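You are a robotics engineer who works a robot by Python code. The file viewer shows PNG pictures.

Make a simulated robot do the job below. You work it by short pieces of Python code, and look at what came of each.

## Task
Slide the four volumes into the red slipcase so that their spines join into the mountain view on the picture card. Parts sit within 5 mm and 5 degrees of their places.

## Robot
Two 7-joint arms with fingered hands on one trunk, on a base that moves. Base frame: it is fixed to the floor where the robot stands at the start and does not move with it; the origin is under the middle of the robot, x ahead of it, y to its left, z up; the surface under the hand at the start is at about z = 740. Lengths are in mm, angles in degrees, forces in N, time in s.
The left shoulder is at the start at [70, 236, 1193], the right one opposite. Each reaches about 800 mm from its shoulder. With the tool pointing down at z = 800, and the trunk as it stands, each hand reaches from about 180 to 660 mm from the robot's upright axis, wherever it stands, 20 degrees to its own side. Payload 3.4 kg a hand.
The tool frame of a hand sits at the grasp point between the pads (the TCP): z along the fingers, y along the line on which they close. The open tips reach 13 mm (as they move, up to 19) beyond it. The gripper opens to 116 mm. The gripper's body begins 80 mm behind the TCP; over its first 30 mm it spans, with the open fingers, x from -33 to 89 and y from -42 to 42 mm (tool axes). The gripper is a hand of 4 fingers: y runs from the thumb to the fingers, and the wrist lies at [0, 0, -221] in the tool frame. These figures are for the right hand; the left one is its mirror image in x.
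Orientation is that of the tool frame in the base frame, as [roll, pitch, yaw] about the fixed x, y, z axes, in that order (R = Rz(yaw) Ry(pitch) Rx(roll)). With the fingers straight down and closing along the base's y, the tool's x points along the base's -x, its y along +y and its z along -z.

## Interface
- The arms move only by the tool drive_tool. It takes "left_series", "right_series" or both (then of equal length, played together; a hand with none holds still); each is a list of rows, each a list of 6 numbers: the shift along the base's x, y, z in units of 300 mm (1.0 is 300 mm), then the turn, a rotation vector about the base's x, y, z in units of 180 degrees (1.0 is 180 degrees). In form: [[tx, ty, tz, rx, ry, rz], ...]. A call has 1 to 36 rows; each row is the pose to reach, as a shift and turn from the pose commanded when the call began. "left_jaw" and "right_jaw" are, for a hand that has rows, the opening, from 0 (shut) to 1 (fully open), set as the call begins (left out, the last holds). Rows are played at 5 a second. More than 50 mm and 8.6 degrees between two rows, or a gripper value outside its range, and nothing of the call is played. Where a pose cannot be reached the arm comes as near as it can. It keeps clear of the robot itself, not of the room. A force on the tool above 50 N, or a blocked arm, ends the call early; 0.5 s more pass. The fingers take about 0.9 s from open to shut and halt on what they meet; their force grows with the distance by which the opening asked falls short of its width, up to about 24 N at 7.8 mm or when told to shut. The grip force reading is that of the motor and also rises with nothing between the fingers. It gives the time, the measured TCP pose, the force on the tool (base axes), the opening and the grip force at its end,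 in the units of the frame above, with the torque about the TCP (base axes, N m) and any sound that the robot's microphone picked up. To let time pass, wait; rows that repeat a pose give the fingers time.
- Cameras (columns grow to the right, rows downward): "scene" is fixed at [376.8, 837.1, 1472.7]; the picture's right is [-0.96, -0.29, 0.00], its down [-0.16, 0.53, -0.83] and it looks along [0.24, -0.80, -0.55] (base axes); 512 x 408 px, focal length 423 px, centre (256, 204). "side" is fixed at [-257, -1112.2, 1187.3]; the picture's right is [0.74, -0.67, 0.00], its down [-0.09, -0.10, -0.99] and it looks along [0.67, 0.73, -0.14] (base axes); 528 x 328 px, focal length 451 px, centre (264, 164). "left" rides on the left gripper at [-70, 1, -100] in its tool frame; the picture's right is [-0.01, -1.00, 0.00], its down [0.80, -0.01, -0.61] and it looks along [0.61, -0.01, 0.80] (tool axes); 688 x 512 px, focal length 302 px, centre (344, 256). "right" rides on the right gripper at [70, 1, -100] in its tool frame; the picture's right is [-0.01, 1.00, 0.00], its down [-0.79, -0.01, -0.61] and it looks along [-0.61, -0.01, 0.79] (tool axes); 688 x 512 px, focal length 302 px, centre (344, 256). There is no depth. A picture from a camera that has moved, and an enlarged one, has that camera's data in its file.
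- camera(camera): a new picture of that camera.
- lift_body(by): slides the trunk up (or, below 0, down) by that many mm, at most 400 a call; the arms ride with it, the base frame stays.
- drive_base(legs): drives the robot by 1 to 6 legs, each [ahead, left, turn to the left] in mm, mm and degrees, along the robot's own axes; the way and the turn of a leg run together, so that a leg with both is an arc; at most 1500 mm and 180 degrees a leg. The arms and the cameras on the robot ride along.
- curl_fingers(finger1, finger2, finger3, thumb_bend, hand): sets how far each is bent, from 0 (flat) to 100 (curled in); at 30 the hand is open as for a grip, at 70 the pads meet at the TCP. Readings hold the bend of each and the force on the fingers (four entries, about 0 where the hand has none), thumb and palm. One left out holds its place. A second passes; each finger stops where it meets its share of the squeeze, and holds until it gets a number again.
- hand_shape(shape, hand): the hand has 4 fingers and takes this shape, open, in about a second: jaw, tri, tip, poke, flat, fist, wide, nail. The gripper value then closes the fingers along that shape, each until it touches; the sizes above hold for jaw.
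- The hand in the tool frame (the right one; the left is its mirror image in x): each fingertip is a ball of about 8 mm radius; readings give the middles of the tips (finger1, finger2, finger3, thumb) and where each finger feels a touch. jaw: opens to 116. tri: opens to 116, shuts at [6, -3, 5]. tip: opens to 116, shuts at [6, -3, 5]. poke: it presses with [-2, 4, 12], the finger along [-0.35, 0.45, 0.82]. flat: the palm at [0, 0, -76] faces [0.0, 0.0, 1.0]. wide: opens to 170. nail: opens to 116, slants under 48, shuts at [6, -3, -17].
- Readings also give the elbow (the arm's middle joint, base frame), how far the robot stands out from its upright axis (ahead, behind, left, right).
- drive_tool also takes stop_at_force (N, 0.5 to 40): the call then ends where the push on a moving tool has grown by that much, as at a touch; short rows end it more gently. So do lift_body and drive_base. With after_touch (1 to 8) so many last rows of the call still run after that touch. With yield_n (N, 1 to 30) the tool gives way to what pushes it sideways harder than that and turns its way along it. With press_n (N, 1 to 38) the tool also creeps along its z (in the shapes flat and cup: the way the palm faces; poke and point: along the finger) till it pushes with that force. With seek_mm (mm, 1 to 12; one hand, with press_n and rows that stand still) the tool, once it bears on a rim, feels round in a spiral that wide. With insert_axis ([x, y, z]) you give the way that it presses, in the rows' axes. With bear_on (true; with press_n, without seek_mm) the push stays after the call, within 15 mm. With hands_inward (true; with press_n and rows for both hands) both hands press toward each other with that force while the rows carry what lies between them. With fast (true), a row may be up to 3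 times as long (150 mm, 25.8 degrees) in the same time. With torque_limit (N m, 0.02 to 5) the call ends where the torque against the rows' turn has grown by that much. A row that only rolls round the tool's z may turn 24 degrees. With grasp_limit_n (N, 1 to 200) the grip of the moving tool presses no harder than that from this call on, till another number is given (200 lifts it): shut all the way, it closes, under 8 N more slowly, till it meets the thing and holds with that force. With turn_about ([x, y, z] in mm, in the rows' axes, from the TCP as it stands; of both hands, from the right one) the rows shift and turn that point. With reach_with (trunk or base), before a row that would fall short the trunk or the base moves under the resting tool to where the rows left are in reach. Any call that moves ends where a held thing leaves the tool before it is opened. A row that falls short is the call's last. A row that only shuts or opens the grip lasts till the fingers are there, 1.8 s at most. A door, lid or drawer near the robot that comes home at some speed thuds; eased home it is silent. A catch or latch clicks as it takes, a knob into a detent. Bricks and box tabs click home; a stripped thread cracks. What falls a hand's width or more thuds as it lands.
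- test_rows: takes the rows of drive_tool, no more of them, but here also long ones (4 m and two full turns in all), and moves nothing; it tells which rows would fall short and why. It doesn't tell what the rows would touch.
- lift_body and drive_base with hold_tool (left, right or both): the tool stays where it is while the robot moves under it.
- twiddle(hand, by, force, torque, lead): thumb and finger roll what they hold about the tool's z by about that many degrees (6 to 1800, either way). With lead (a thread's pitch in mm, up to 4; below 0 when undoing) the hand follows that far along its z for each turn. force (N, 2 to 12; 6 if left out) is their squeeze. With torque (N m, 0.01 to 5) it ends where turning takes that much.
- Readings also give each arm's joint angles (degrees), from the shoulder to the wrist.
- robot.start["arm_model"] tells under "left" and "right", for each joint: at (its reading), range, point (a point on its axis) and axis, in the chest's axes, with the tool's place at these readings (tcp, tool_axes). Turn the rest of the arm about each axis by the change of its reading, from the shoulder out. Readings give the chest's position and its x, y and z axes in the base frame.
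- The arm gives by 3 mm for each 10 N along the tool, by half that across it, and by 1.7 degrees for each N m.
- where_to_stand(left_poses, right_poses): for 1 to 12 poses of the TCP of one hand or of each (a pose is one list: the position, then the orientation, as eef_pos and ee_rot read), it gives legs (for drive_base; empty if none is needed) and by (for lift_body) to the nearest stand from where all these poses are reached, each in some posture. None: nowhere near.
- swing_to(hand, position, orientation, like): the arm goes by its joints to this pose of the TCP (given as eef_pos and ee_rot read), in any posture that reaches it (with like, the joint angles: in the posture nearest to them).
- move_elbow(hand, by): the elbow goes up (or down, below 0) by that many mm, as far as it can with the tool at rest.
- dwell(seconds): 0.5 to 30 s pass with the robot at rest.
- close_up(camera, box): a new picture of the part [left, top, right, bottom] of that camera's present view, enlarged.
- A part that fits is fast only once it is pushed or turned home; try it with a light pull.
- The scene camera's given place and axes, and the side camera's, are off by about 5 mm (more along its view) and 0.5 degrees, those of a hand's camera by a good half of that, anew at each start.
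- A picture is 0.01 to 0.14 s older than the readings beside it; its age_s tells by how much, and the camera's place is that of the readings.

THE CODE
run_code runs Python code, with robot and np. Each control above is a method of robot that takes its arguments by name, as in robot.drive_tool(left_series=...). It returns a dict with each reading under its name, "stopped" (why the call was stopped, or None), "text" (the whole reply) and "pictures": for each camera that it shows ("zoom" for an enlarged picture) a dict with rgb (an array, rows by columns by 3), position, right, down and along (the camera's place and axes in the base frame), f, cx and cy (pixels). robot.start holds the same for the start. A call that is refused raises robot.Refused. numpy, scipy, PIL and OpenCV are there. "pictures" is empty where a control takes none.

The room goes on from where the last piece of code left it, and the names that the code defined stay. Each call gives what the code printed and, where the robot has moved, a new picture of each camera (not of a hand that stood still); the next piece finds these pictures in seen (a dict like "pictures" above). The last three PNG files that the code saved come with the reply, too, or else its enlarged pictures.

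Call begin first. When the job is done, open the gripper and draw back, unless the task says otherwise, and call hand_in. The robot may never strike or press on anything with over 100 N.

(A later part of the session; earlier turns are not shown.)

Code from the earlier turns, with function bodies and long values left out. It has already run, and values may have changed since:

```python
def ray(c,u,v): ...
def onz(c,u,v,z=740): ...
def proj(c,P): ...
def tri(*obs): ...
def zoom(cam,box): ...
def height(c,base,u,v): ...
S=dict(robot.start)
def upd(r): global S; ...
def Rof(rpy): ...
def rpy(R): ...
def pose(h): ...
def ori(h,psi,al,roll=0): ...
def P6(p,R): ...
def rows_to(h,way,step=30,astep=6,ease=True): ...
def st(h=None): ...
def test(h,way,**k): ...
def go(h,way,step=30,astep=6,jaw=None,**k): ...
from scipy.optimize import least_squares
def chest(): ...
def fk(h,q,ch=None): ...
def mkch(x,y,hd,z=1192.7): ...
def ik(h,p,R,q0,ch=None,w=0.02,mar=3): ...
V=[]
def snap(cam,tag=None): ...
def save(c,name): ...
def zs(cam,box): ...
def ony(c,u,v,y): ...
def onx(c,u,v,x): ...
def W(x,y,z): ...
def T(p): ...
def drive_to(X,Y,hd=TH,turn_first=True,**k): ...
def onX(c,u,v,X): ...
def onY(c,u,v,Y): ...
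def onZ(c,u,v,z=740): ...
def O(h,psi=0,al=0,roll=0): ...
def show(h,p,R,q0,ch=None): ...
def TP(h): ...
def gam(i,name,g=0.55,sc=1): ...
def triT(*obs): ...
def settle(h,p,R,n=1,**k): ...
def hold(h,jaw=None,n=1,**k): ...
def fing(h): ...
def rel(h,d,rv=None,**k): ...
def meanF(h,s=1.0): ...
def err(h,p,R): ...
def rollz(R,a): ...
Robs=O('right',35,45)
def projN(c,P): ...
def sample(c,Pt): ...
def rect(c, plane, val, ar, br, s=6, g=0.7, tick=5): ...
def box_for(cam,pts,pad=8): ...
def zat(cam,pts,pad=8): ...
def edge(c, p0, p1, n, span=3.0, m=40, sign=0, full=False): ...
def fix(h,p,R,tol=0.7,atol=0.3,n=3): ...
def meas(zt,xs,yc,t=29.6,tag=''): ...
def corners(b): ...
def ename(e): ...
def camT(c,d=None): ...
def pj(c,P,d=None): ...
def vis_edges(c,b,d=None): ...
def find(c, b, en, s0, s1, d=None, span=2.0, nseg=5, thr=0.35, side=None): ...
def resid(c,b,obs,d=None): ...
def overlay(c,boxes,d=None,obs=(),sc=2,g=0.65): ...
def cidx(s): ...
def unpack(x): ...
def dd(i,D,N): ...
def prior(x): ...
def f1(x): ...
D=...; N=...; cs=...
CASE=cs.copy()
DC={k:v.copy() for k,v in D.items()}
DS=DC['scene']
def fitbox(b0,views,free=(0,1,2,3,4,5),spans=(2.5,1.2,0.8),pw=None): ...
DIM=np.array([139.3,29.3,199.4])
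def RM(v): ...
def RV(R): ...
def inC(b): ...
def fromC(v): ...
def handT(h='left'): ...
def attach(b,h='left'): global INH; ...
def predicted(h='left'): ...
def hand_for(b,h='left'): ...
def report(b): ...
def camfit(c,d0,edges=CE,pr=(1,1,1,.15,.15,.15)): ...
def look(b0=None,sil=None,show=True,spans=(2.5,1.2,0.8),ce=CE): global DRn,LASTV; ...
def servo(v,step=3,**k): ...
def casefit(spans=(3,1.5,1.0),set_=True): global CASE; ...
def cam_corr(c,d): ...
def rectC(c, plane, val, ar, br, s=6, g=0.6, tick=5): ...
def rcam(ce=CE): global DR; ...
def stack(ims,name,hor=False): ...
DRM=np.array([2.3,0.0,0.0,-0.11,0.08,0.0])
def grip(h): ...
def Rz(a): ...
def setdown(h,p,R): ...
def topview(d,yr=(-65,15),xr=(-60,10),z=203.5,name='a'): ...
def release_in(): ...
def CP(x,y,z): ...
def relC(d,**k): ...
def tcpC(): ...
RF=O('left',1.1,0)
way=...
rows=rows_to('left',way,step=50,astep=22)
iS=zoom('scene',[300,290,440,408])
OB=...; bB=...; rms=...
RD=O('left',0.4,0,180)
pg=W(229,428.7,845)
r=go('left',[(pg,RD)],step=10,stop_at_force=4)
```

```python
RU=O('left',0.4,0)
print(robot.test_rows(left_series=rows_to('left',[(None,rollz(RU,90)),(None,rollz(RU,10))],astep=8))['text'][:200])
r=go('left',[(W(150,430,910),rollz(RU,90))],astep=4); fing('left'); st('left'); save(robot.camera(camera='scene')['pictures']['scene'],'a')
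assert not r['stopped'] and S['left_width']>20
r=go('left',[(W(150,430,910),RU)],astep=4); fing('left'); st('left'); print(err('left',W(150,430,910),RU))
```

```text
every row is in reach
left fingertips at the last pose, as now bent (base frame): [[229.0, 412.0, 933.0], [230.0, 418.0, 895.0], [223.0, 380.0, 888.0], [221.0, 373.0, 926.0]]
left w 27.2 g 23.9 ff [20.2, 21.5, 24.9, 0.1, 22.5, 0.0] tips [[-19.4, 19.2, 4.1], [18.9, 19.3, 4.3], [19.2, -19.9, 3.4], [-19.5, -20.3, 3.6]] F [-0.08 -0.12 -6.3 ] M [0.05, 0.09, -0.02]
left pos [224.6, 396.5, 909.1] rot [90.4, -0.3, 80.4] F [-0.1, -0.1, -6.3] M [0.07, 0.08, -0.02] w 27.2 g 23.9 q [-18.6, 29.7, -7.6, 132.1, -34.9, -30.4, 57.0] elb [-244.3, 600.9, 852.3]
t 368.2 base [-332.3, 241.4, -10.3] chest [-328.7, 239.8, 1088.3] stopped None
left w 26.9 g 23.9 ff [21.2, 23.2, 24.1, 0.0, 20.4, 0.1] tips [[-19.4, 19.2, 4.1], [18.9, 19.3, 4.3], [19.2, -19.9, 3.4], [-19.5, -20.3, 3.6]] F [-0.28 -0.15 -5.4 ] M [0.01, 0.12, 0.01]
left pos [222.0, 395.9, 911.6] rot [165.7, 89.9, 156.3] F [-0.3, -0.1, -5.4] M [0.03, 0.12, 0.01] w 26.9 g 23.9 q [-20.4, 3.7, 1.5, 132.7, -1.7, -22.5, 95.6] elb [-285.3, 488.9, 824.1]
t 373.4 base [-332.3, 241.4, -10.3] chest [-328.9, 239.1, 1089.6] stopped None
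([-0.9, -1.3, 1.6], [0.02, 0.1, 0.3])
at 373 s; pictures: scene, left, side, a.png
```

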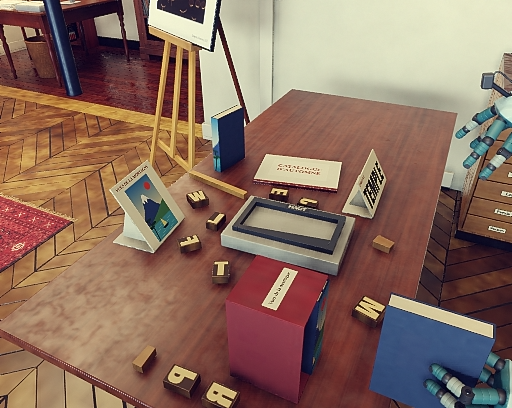

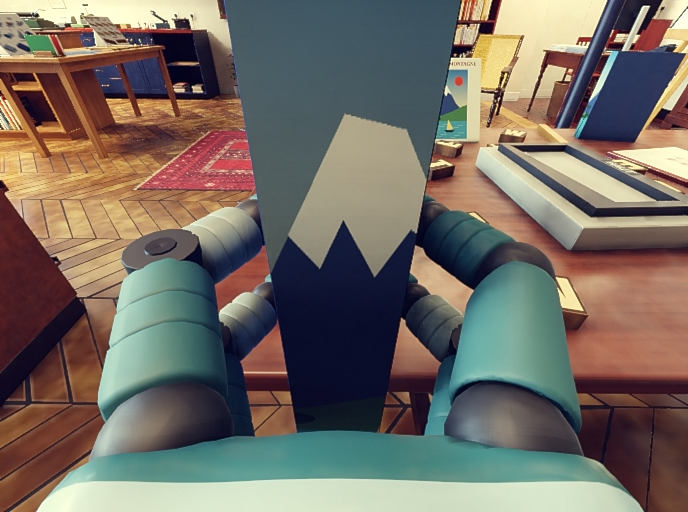

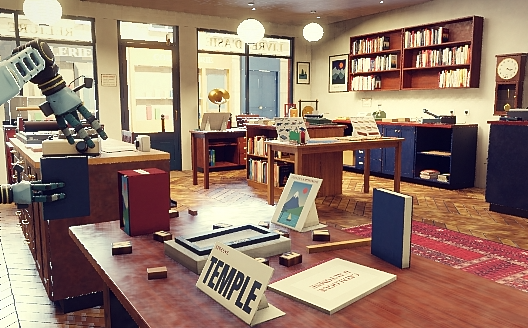

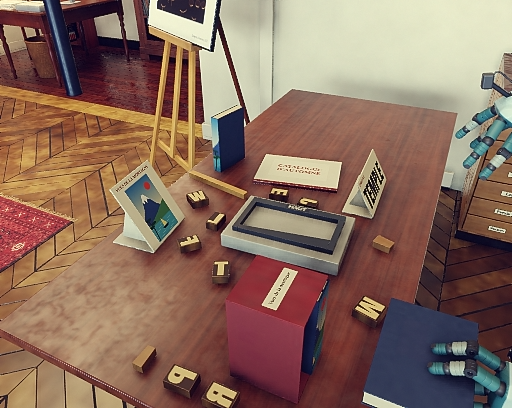

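```python
RU=O('left',1.1,0)
go('left',[(W(232,427.5,880),RU),(W(232,427.5,845),RU)],step=12); print(TP('left'))
iS=zoom('scene',[300,280,440,408])
b0=np.r_[TP('left')+np.array([18,0,5.5]),0,0.5,1.1,DIM]
bB,OB,rms=fitbox(b0,[(iS,DS,[('rt',.05,.95,'out'),('lb',.05,.95,None),('fl',.05,.95,None),('nl',.03,.2,None),('nl',.75,.97,None),('nt',.1,.9,'out')])],spans=(5,2.5,1),pw=[4,1,3,1,2,1,1,1,1]); print(bB,bB-b0,rms)
overlay(iS,[bB],DS,OB[0]).save('a.png')
i=snap('left'); c=cam_corr(V[i],DC['left'])
xs=bB[0]-69.8
for z in (850,880,910):
    print(z,[edge(c,(xs,y,z-8),(xs,y,z+8),(0,1,0),4) for y in (412.5,442.5)])
```

```text
[234.36 428.64 843.3 ]
[251.48 430.07 847.65   0.34   0.51  -1.57 139.3   29.3  199.4 ] [-0.88  1.43 -1.15  0.34  0.01 -2.67  0.    0.    0.  ] [0.58]
850 [[(2.95, 188)], [(1.3, 318)]]
880 [[(-0.65, 113), (3.1, 132)], [(-3.65, 32), (-2.95, 14), (-2.1, 13), (-1.25, 12), (-0.9, 12), (0.2, 14), (0.8, 22), (1.35, 46), (2.25, 10), (3.75, 11)]]
910 [[(-0.8, 477), (-0.45, 315), (2.8, 194), (3.15, 165)], [(1.0, 225), (3.7, 127)]]
at 376 s; pictures: scene, left, side, a.png
```

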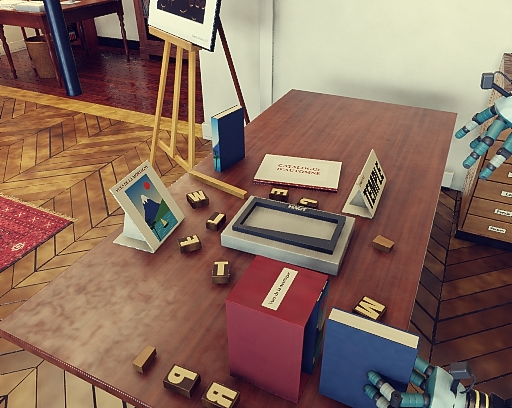

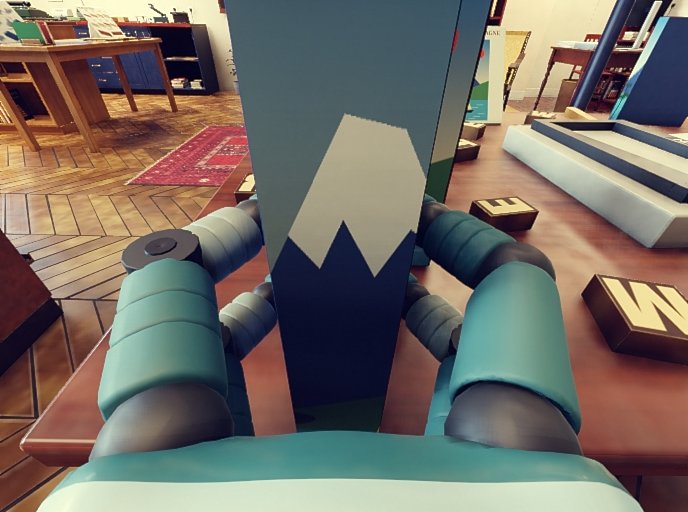

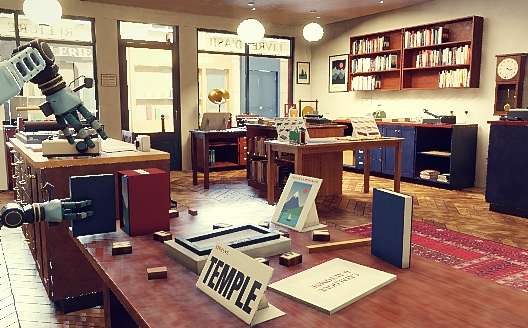

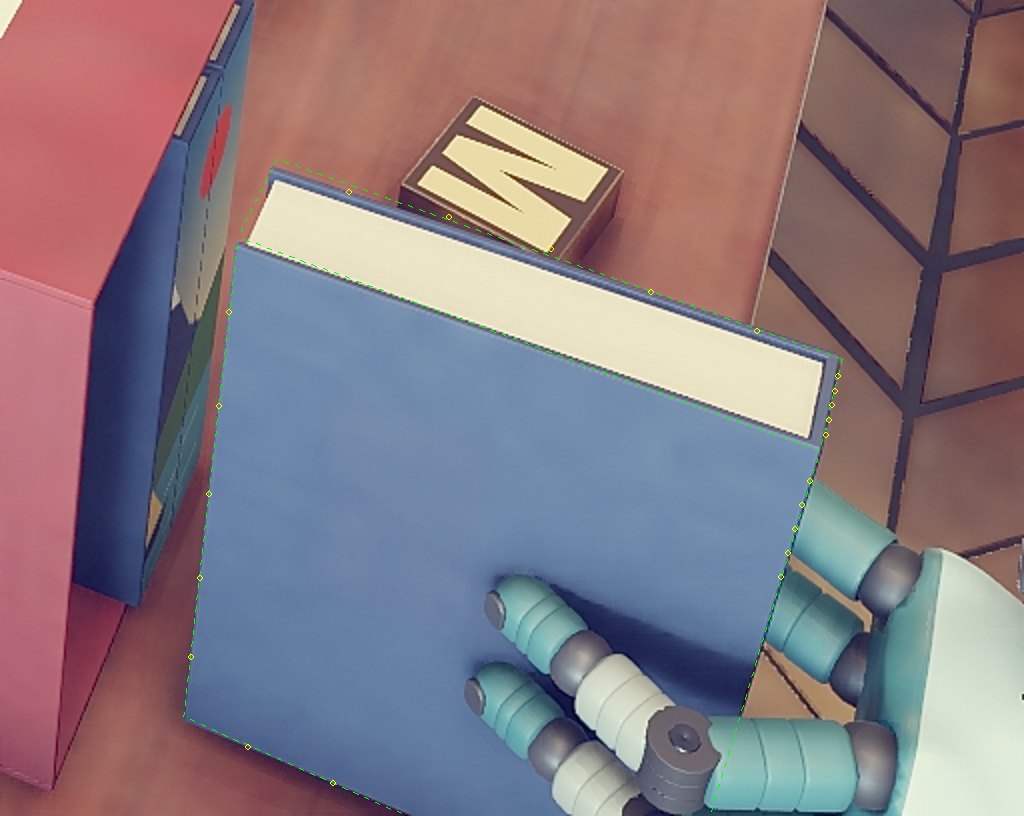

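```python
r=rel('left',[0,0,-16],rv=[0,-0.5,0],step=1.2,stop_at_force=3); f,m=meanF('left',0.7); print(TP('left'),f,m)
for k in range(5):
    if f[2]>-2.2: break
    rel('left',[0,0,-0.7]); f,m=meanF('left',0.7); print(f,m)
assert f[2]>-2.5
hold('left',jaw=0.30,n=3); hold('left',jaw=0.6,n=2); fing('left')
rel('left',[-105,-2,10],step=10); print(TP('left'))
```

```text
STOPPED stopped in row 11 (left hand): the force on the tool changed by as much as was asked; the commanded pose now lies on the row's line, as far along as the tool got
[231.6  428.76 832.9 ] [-0.44, -0.26, -4.37] [-0.01, 0.08, 0.01]
[0.54, -0.6, -2.93] [-0.04, 0.01, -0.02]
[1.29, -0.9, 0.48] [-0.05, 0.02, 0.0]
left w 68.4 g 0.0 ff [0.0, 0.1, 0.1, 0.1, 0.0, 0.1] tips [[-18.9, 42.6, 5.5], [19.4, 42.8, 4.3], [19.3, -41.5, 4.7], [-18.8, -42.6, 3.2]] F [ 0.63 -0.09  0.1 ] M [0.01, 0.02, -0.03]
[127.4  425.84 841.7 ]
at 387 s; pictures: scene, left, side
```

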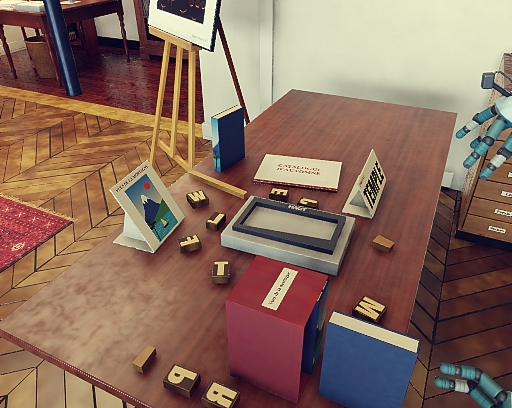

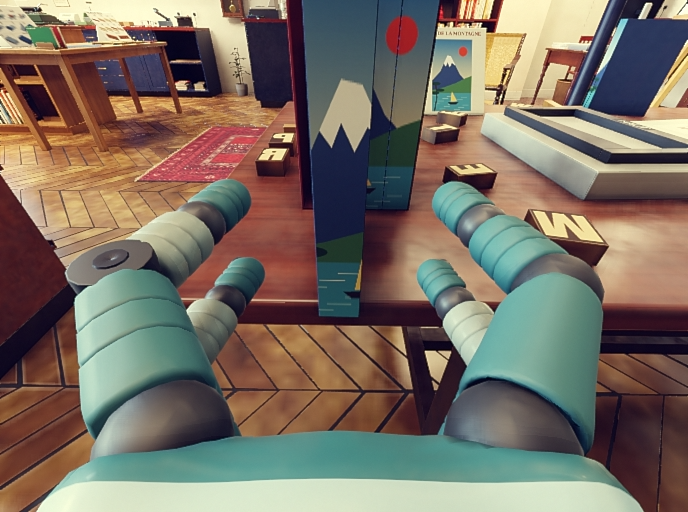

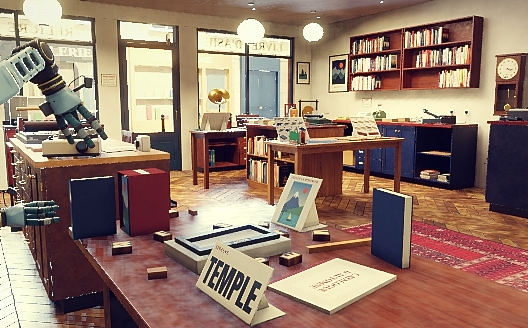

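```python
RL=O('left',1.1,10)
go('left',[(W(105,428,855),RL)],step=15)
r=drive_to(-352,255); print(TP('left'),TP('right'))
pobs=W(290,375,1040)
go('right',[(pobs,Robs)]); st('right')
go('left',[(W(130,428,850),RL)],step=20); st('left')
rows=rows_to('left',[(W(345,430,850),RL),(W(345,430,810),RL)],step=40); print(robot.test_rows(left_series=rows)['text'][:200])
casefit(); DR=DRM.copy()
CE=[('nt',.05,.95),('rt',.03,.9),('nl',.3,.95),('lt',.03,.9),('ft',.1,.9),('rb',.05,.95)]
k,d,ob=rcam(CE); DR=d; overlay(k,[CASE],d,ob).save('c.png')
SIL={'scene':[('rt',.03,.42,'out'),('lb',.3,.95,None),('fl',.05,.95,None),('nl',.8,.97,None),('nt',.1,.9,'out')],
     'right':[('lt',.3,.95,'out'),('rb',.35,.95,None),('fr',.05,.95,None),('nr',.75,.97,None)]}
b=look(np.r_[250,429,839,0,0,0.7,DIM],spans=(4,2,1,0.8),ce=CE)
```

```text
legs [[17.219881227978455, 75.67586508058382, 0.0]] dt 1.4 now [-348.19  250.32    0.  ] -10.0 None
[122.02 501.06 854.2 ] [ 188.35  135.53 1101.2 ]
right pos [350.0, 319.1, 1041.9] rot [-179.6, -44.8, 24.6] F [-0.1, 0.4, 1.2] M [-0.03, -0.03, -0.05] w 115.3 g 0.1 q [100.5, 1.2, -84.2, 61.1, -104.4, 59.9, -60.1] elb [-2.8, 41.1, 1142.8]
t 392.3 base [-298.9, 307.5, -10.0] chest [-299.2, 310.1, 1089.5] stopped None
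left pos [205.2, 399.1, 847.3] rot [-178.7, 79.8, 172.2] F [0.3, 0.3, -0.3] M [0.03, 0.02, 0.01] w 68.5 g 0.0 q [-29.0, -5.5, -11.5, 132.3, -24.7, -25.2, 104.0] elb [-301.3, 517.7, 838.6]
t 394.9 base [-298.9, 307.5, -10.0] chest [-299.1, 309.9, 1089.5] stopped None
every row is in reach
left fingertips at the last pose, as now bent (base frame): [[428.0, 404.0, 830.0], [422.0, 405.0, 792.0], [409.0, 320.0, 792.0], [414.0, 319.0, 829.0]]
case [418.01 415.28   1.07] moved [-0.3  -0.14 -0.04] [0.21]
cam [-0.3  -0.04  0.44 -0.05  0.13 -0.06] rms 0.59
cam [-0.13 -0.05  0.06 -0.01  0.03 -0.01] case rms 0.59 rms [0.15, 0.12] vs predicted [ 0.83  0.11 -0.41 -0.07 -0.11 -1.04]
book in case frame [-97.52  16.96  98.59  -0.07  -0.11  -1.41] | fore corners rt [-28.3    0.56 198.74] rb [-27.91   0.32  -1.26] | spine rb [-167.47    3.76   -1.53]
at 395 s; pictures: scene, right, left, side, c.png, a.png, b.png
```

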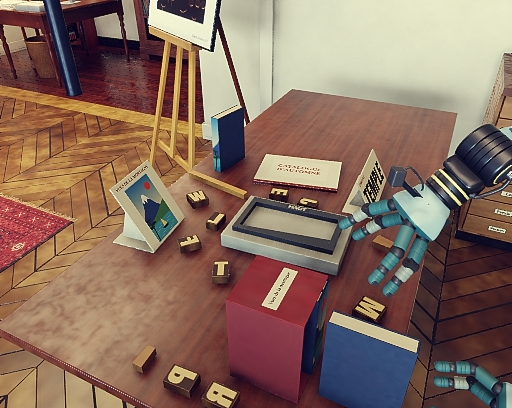

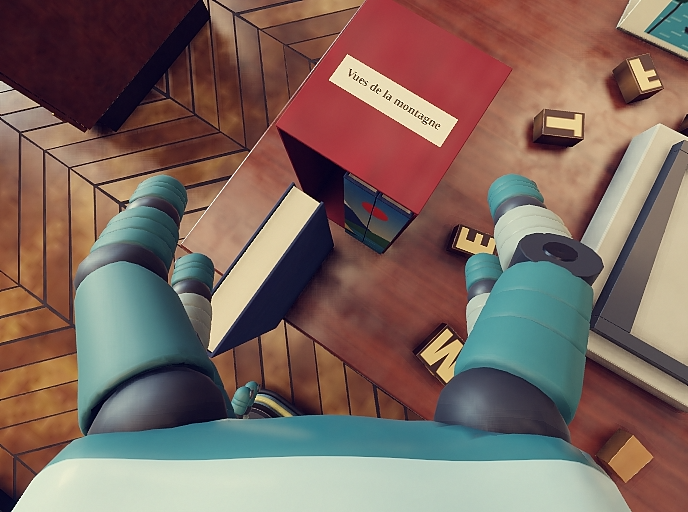

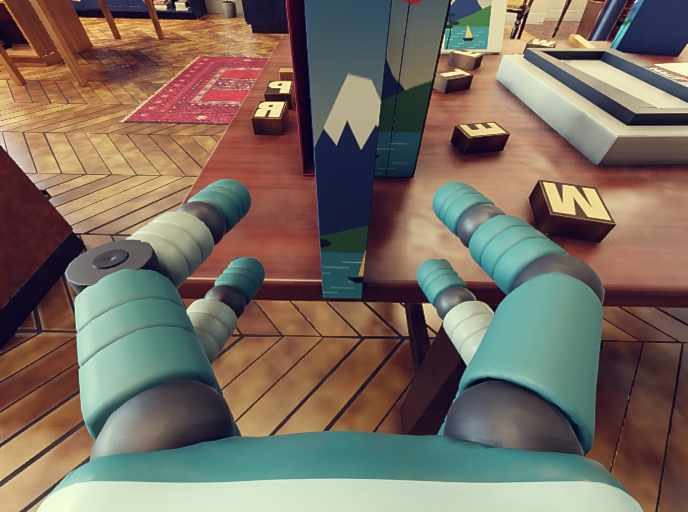

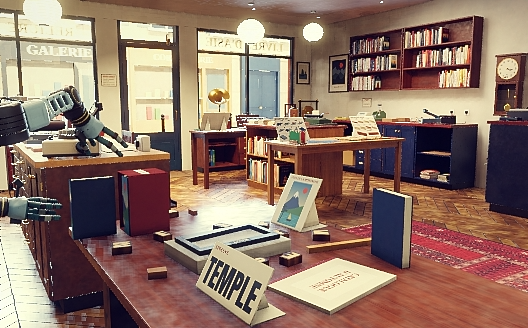

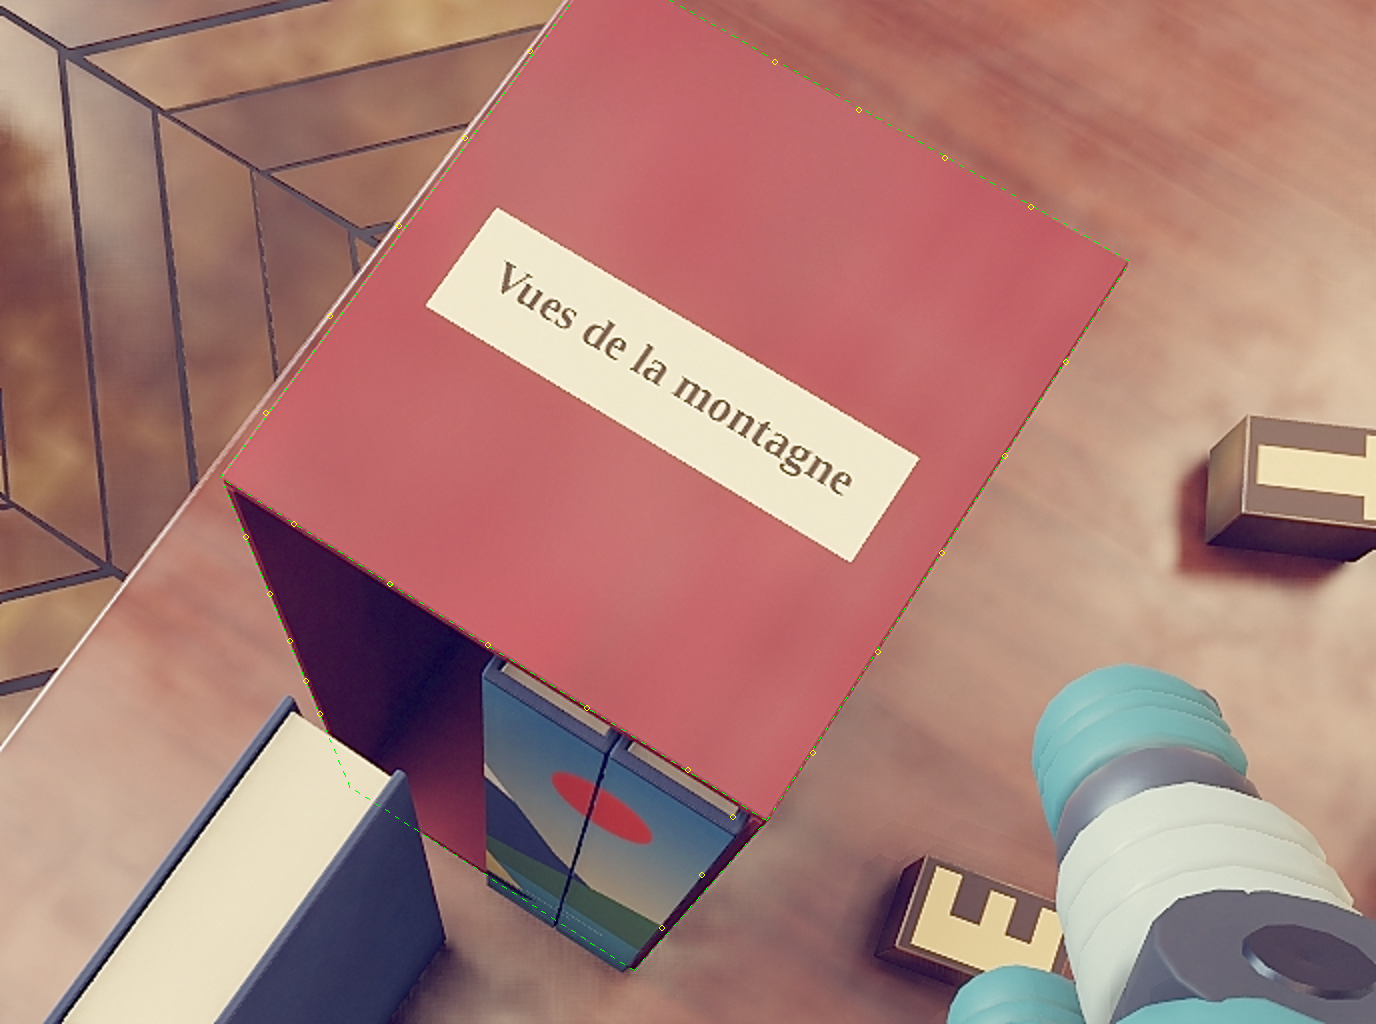

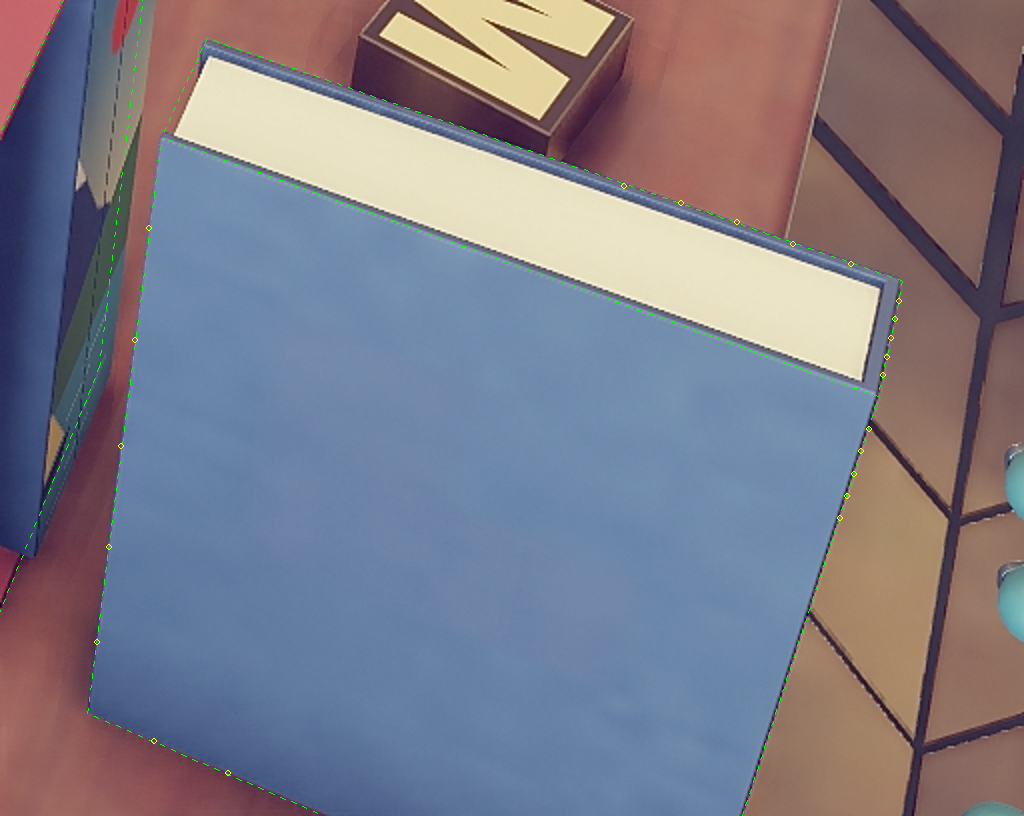

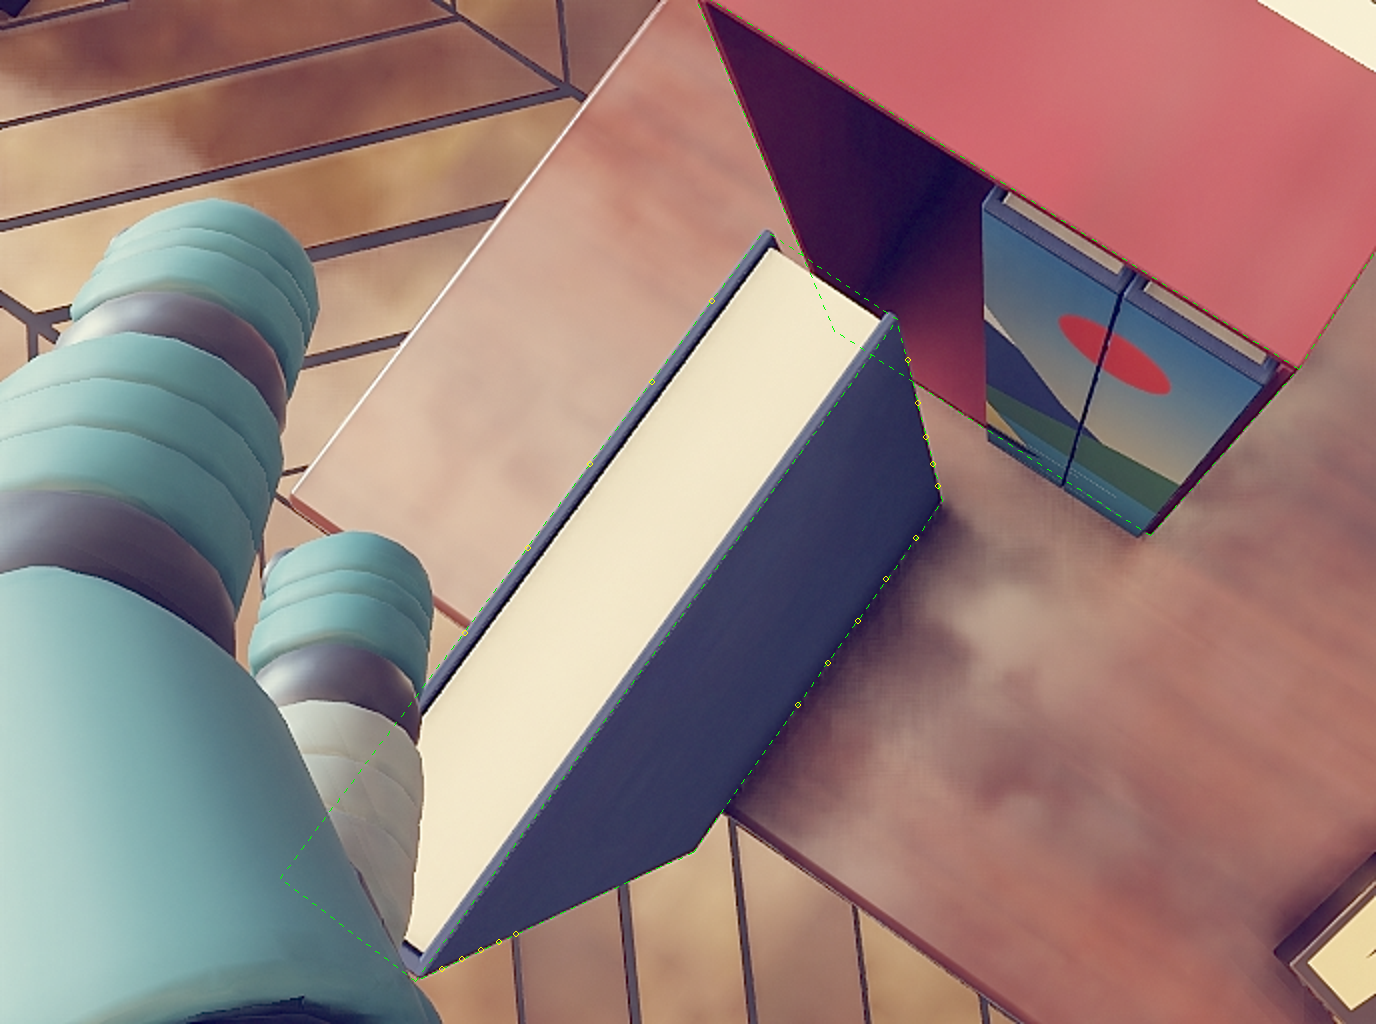

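```python
CE=[('nt',.55,.95),('rt',.03,.9),('nl',.3,.95),('lt',.03,.3),('ft',.1,.9),('nr',.05,.9)]
k,d,ob=rcam(CE); DR=d
b=look(b,show=False,ce=CE); bref=inC(b)
r=upd(robot.move_elbow(hand='left',by=25)); st('left')
Rg=O('left',-0.3,10); pg=W(208,429,850)
go('left',[(W(150,429,850),Rg)],step=10)
r=go('left',[(pg,Rg)],step=10,stop_at_force=4); print(err('left',pg,Rg)); assert not r['stopped']
grip('left'); st('left')
b=look(b,show=False,spans=(4,2,1,0.8),ce=CE); attach(b)
rel('left',[0,0,3],step=1.5)
tv=[-92,16.3,104.0,0,-1.2,0]; servo(tv); print(meanF('left'))
b=look(fromC([-92,16.3,103,0,0,0]),show=False,ce=CE); attach(b)
tv=[-80,16.3,102.6,0,-0.1,0]; servo(tv); print(meanF('left'))
b=look(fromC(tv),ce=CE); attach(b)
```

```text
cam [ 0.68  0.19  0.18  0.05 -0.04 -0.23] rms 0.51
cam [ 0.58  0.22  0.07  0.03 -0.07 -0.1 ] case rms 0.53 rms [0.21, 0.13] vs predicted [ 0.16 -0.67 -0.93  0.09 -0.12  0.35]
book in case frame [-97.37  16.28  97.66   0.02  -0.23  -1.06] | fore corners rt [-28.25   0.16 197.93] rb [-27.46   0.22  -2.07] | spine rb [-167.03    2.81   -2.63]
left pos [205.1, 399.6, 847.2] rot [-178.5, 79.9, 172.5] F [-0.3, -0.3, 0.6] M [0.01, -0.02, 0.01] w 68.5 g 0.0 q [-12.3, 36.2, -32.0, 132.3, -46.2, -51.4, 159.0] elb [-189.6, 681.1, 859.1]
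t 396.4 base [-298.9, 307.5, -10.0] chest [-298.7, 310.4, 1089.9] stopped None
([-1.3, 1.1, 1.8], [0.21, -0.1, 0.08])
left w 27.4 g 6.2 ff [5.0, 4.7, 5.9, 0.1, 4.8, 0.1] tips [[-18.5, 20.1, 5.0], [19.9, 18.8, 5.4], [19.9, -22.2, 4.9], [-18.8, -21.8, 3.4]] F [ 0.65 -0.8  -0.5 ] M [-0.0, 0.01, -0.01]
left w 27.9 g 23.7 ff [21.4, 22.0, 21.4, 0.0, 22.3, 0.0] tips [[-18.7, 19.2, 3.5], [18.9, 19.2, 3.1], [19.4, -20.5, 4.1], [-18.9, -21.2, 2.7]] F [ 0.92 -0.04  0.2 ] M [0.03, 0.01, -0.03]
[[-18.3, 14.0, 4.1], [19.0, 13.7, 4.2], [18.6, -15.5, 4.3], [-19.6, -16.7, 3.1]]
left pos [279.3, 387.2, 851.5] rot [178.6, 80.0, 168.2] F [0.9, -0.2, 0.2] M [0.03, 0.0, -0.03] w 27.9 g 23.7 q [-0.9, 28.3, -27.8, 120.4, -34.3, -44.3, 147.7] elb [-147.2, 643.0, 842.5]
t 404.7 base [-298.9, 307.5, -10.0] chest [-296.5, 308.7, 1089.4] stopped None
cam [ 0.44 -0.27 -0.03  0.06 -0.29 -0.24] case rms 0.51 rms [0.37, 0.2] vs predicted [-0.26  0.12 -0.41  0.04 -0.07 -0.36]
book in case frame [-97.62  16.41  97.25   0.05  -0.3   -1.42] | fore corners rt [-28.74  -0.21 197.6 ] rb [-27.68  -0.03  -2.4 ] | spine rb [-167.24    3.44   -3.14]
([0.03, 0.05, -5.78], [0.03, 0.26, 0.01])
cam [ 0.11 -0.2   0.76  0.13 -0.16 -0.2 ] case rms 0.5 rms [0.31, 0.25] vs predicted [ 0.04 -1.59  3.12 -0.3   0.01 -0.31]
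book in case frame [-91.99  14.71 106.12  -0.3    0.01  -0.31] | fore corners rt [-22.25   0.06 206.18] rb [-22.3   -1.     6.18] | spine rb [-161.9    -0.25    6.22]
([-0.05, -0.08, -5.74], [0.0, 0.27, -0.01])
cam [-0.07  0.03  1.15  0.19 -0.08 -0.23] case rms 0.48 rms [0.3, 0.42] vs predicted [-1.16 -0.97  1.11  0.14 -0.21 -0.52]
book in case frame [-81.17  15.35 103.71   0.14  -0.31  -0.52] | fore corners rt [-12.06  -0.33 204.05] rb [-10.96   0.16   4.06] | spine rb [-150.56    1.44    3.29]
at 410 s; pictures: scene, left, side, a.png, b.png
```

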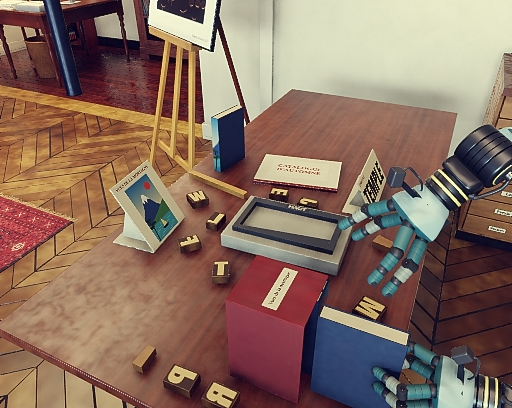

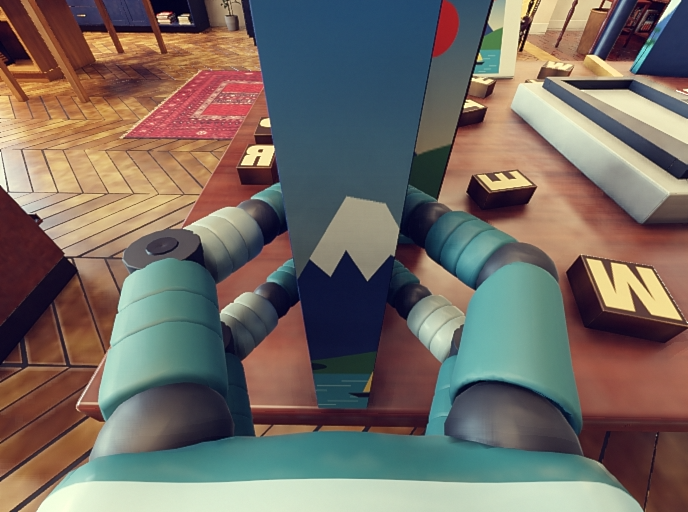

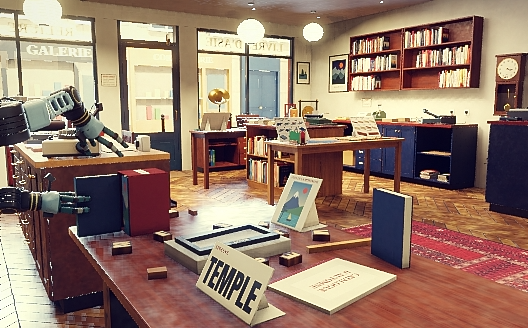

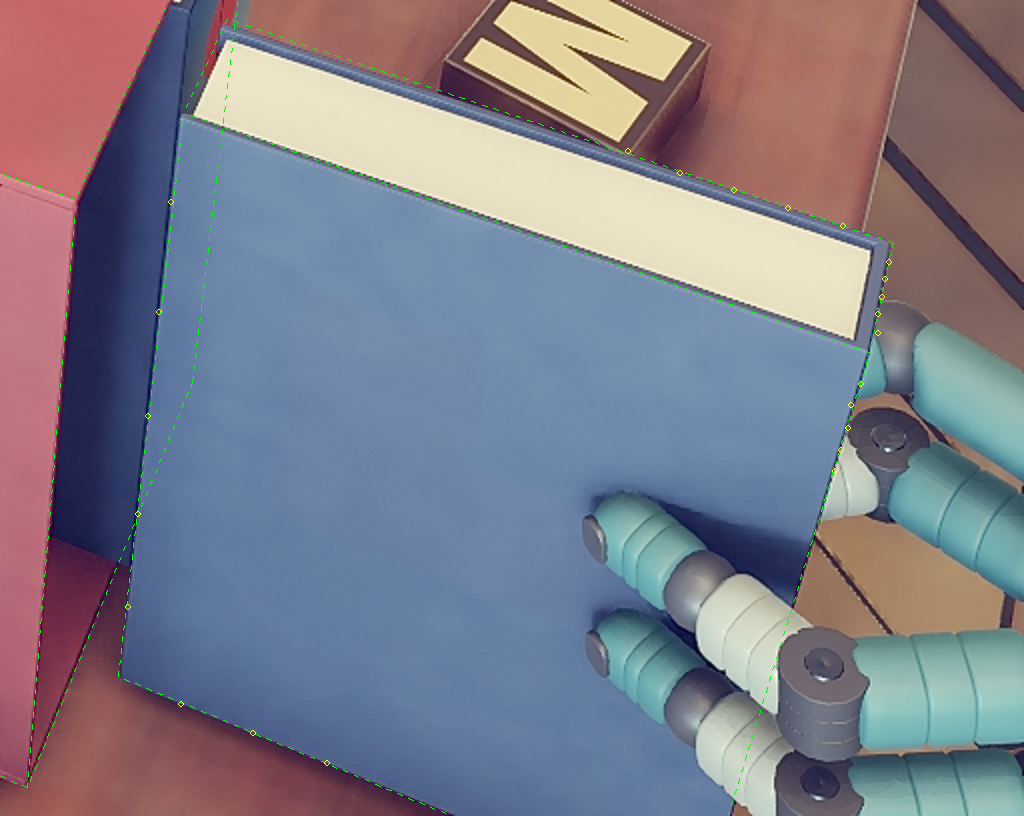

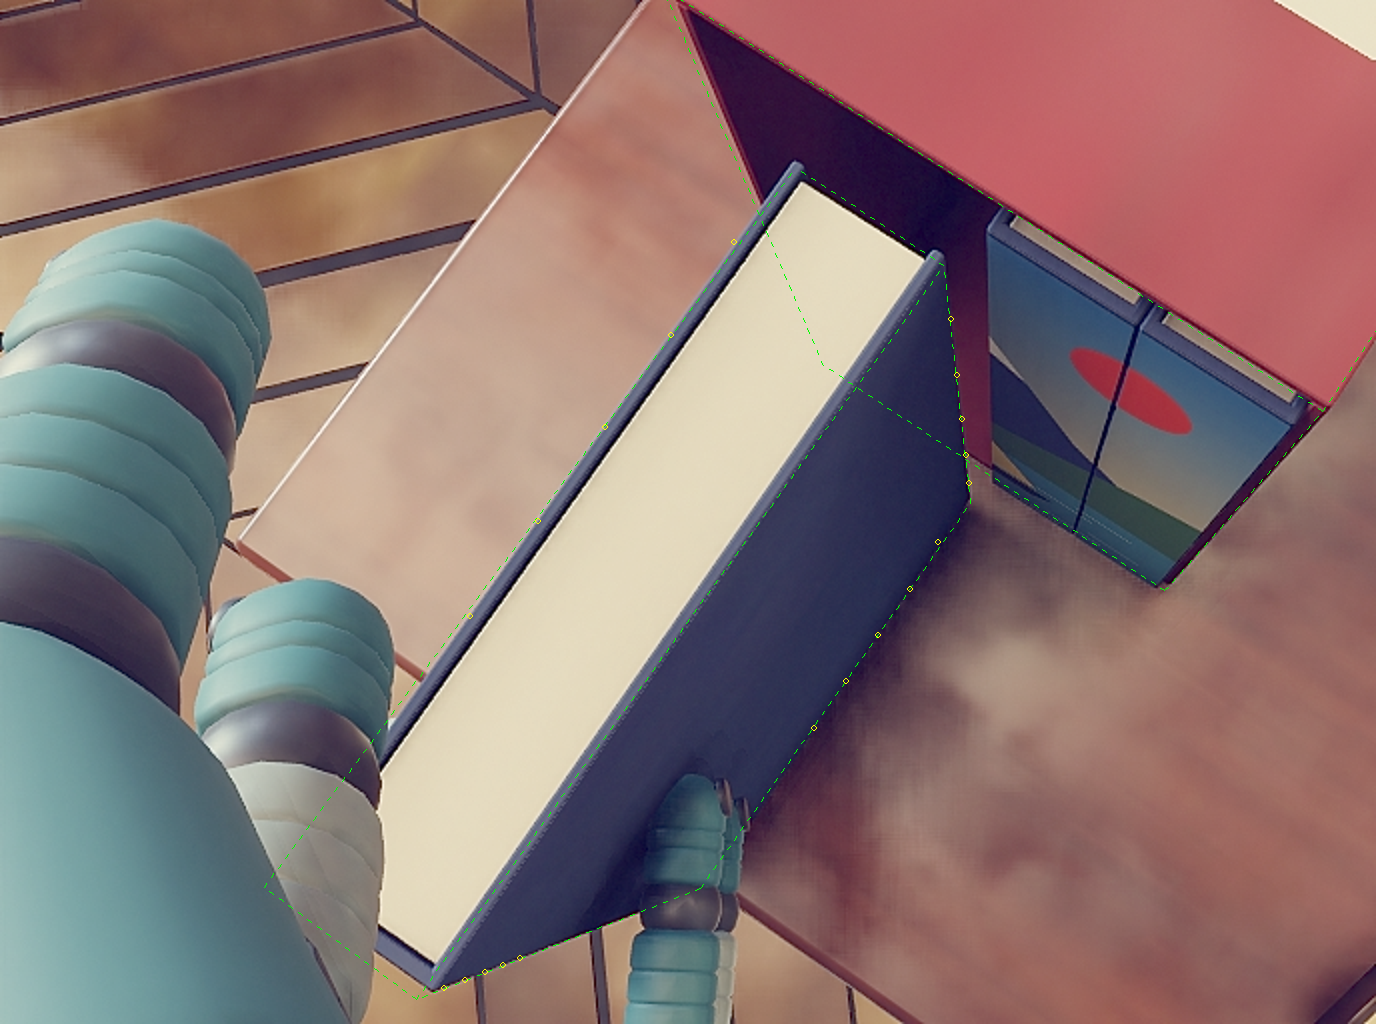

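```python
lab0=np.r_[399,417.5,947.75,0,0,cs[5],29,89,0.2]
c28=cam_corr(V[28],dd(28,D,N)); print([onZ(c28,u/2,v/2,947.7) for u,v in [(599,66),(914,263),(859,338),(542,138)]])
pp=np.array([onZ(c28,u/2,v/2,947.7) for u,v in [(599,66),(914,263),(859,338),(542,138)]]); lab0[:2]=pp.mean(0)[:2]; lab0[6]=np.linalg.norm(pp[0]-pp[3]); lab0[7]=np.linalg.norm(pp[0]-pp[1])
LE=[('nt',.1,.9,None),('ft',.1,.9,None),('lt',.15,.85,None),('rt',.15,.85,None)]
lab,OB,rms=fitbox(lab0,[(V[i],dd(i,D,N),LE) for i in (28,3,14)],free=(0,1,6,7),spans=(2,1)); print(lab,rms)
LABOFF=RM(cs[3:6]).T@(lab[:3]-cs[:3])
def label(): return np.r_[CASE[:3]+RM(CASE[3:6])@LABOFF,CASE[3:6],lab[6:9]]
def camfit(c,d0,edges=CE,pr=(1.5,1.5,1.5,.15,.15,.15)):
    d=d0.copy(); L=label()
    for it,sp in enumerate((2.5,1.2,0.7)):
        ol=sum([find(c,L,e,a,b_,d,span=sp,thr=0.6) for e,a,b_,_ in LE],[])
        ob=sum([find(c,CASE,e,a,b_,d,span=sp,thr=0.6) for e,a,b_ in edges],[]) if it else []
        s=least_squares(lambda z:np.r_[resid(c,CASE,ob,z)/0.3,resid(c,L,ol,z)/0.15,(z-d0)/np.array(pr)],d,loss='soft_l1'); d=s.x
    print('label rms',round(float(np.sqrt(np.mean(resid(c,L,ol,d)**2))),2),end=' ')
    return d,ob
CE=[('nt',.55,.95),('rt',.03,.9),('nl',.6,.95),('ft',.1,.9),('nr',.05,.9)]
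DR=DRM.copy(); casefit()
k,d,ob=rcam(CE); DR=d; overlay(k,[CASE,label()],d,ob).save('c.png')
b=look(b,ce=CE); attach(b)
```

```text
[array([426.16, 467.72, 947.7 ]), array([425.55, 367.46, 947.7 ]), array([400.44, 367.66, 947.7 ]), array([400.58, 467.73, 947.7 ])]
[413.   417.56 947.75   0.     0.    -0.28  26.12 100.06   0.2 ] [0.21, 0.24, 0.1]
case [418.02 415.29   1.1 ] moved [0.01 0.02 0.03] [0.22]
label rms 0.04 cam [-1.36  0.39 -0.46  0.07 -0.02 -0.07] rms 0.2
label rms 0.04 cam [ 0.04  0.11  0.06  0.03  0.   -0.03] case rms 0.19 rms [0.39, 0.16] vs predicted [-0.28  1.    1.03 -0.13  0.15  0.4 ]
book in case frame [-81.44  16.41 104.74   0.01  -0.16  -0.15] | fore corners rt [-11.96   1.41 204.94] rb [-11.39   1.46   4.94] | spine rb [-150.99    1.81    4.54]
at 410 s; pictures: c.png, a.png, b.png
```

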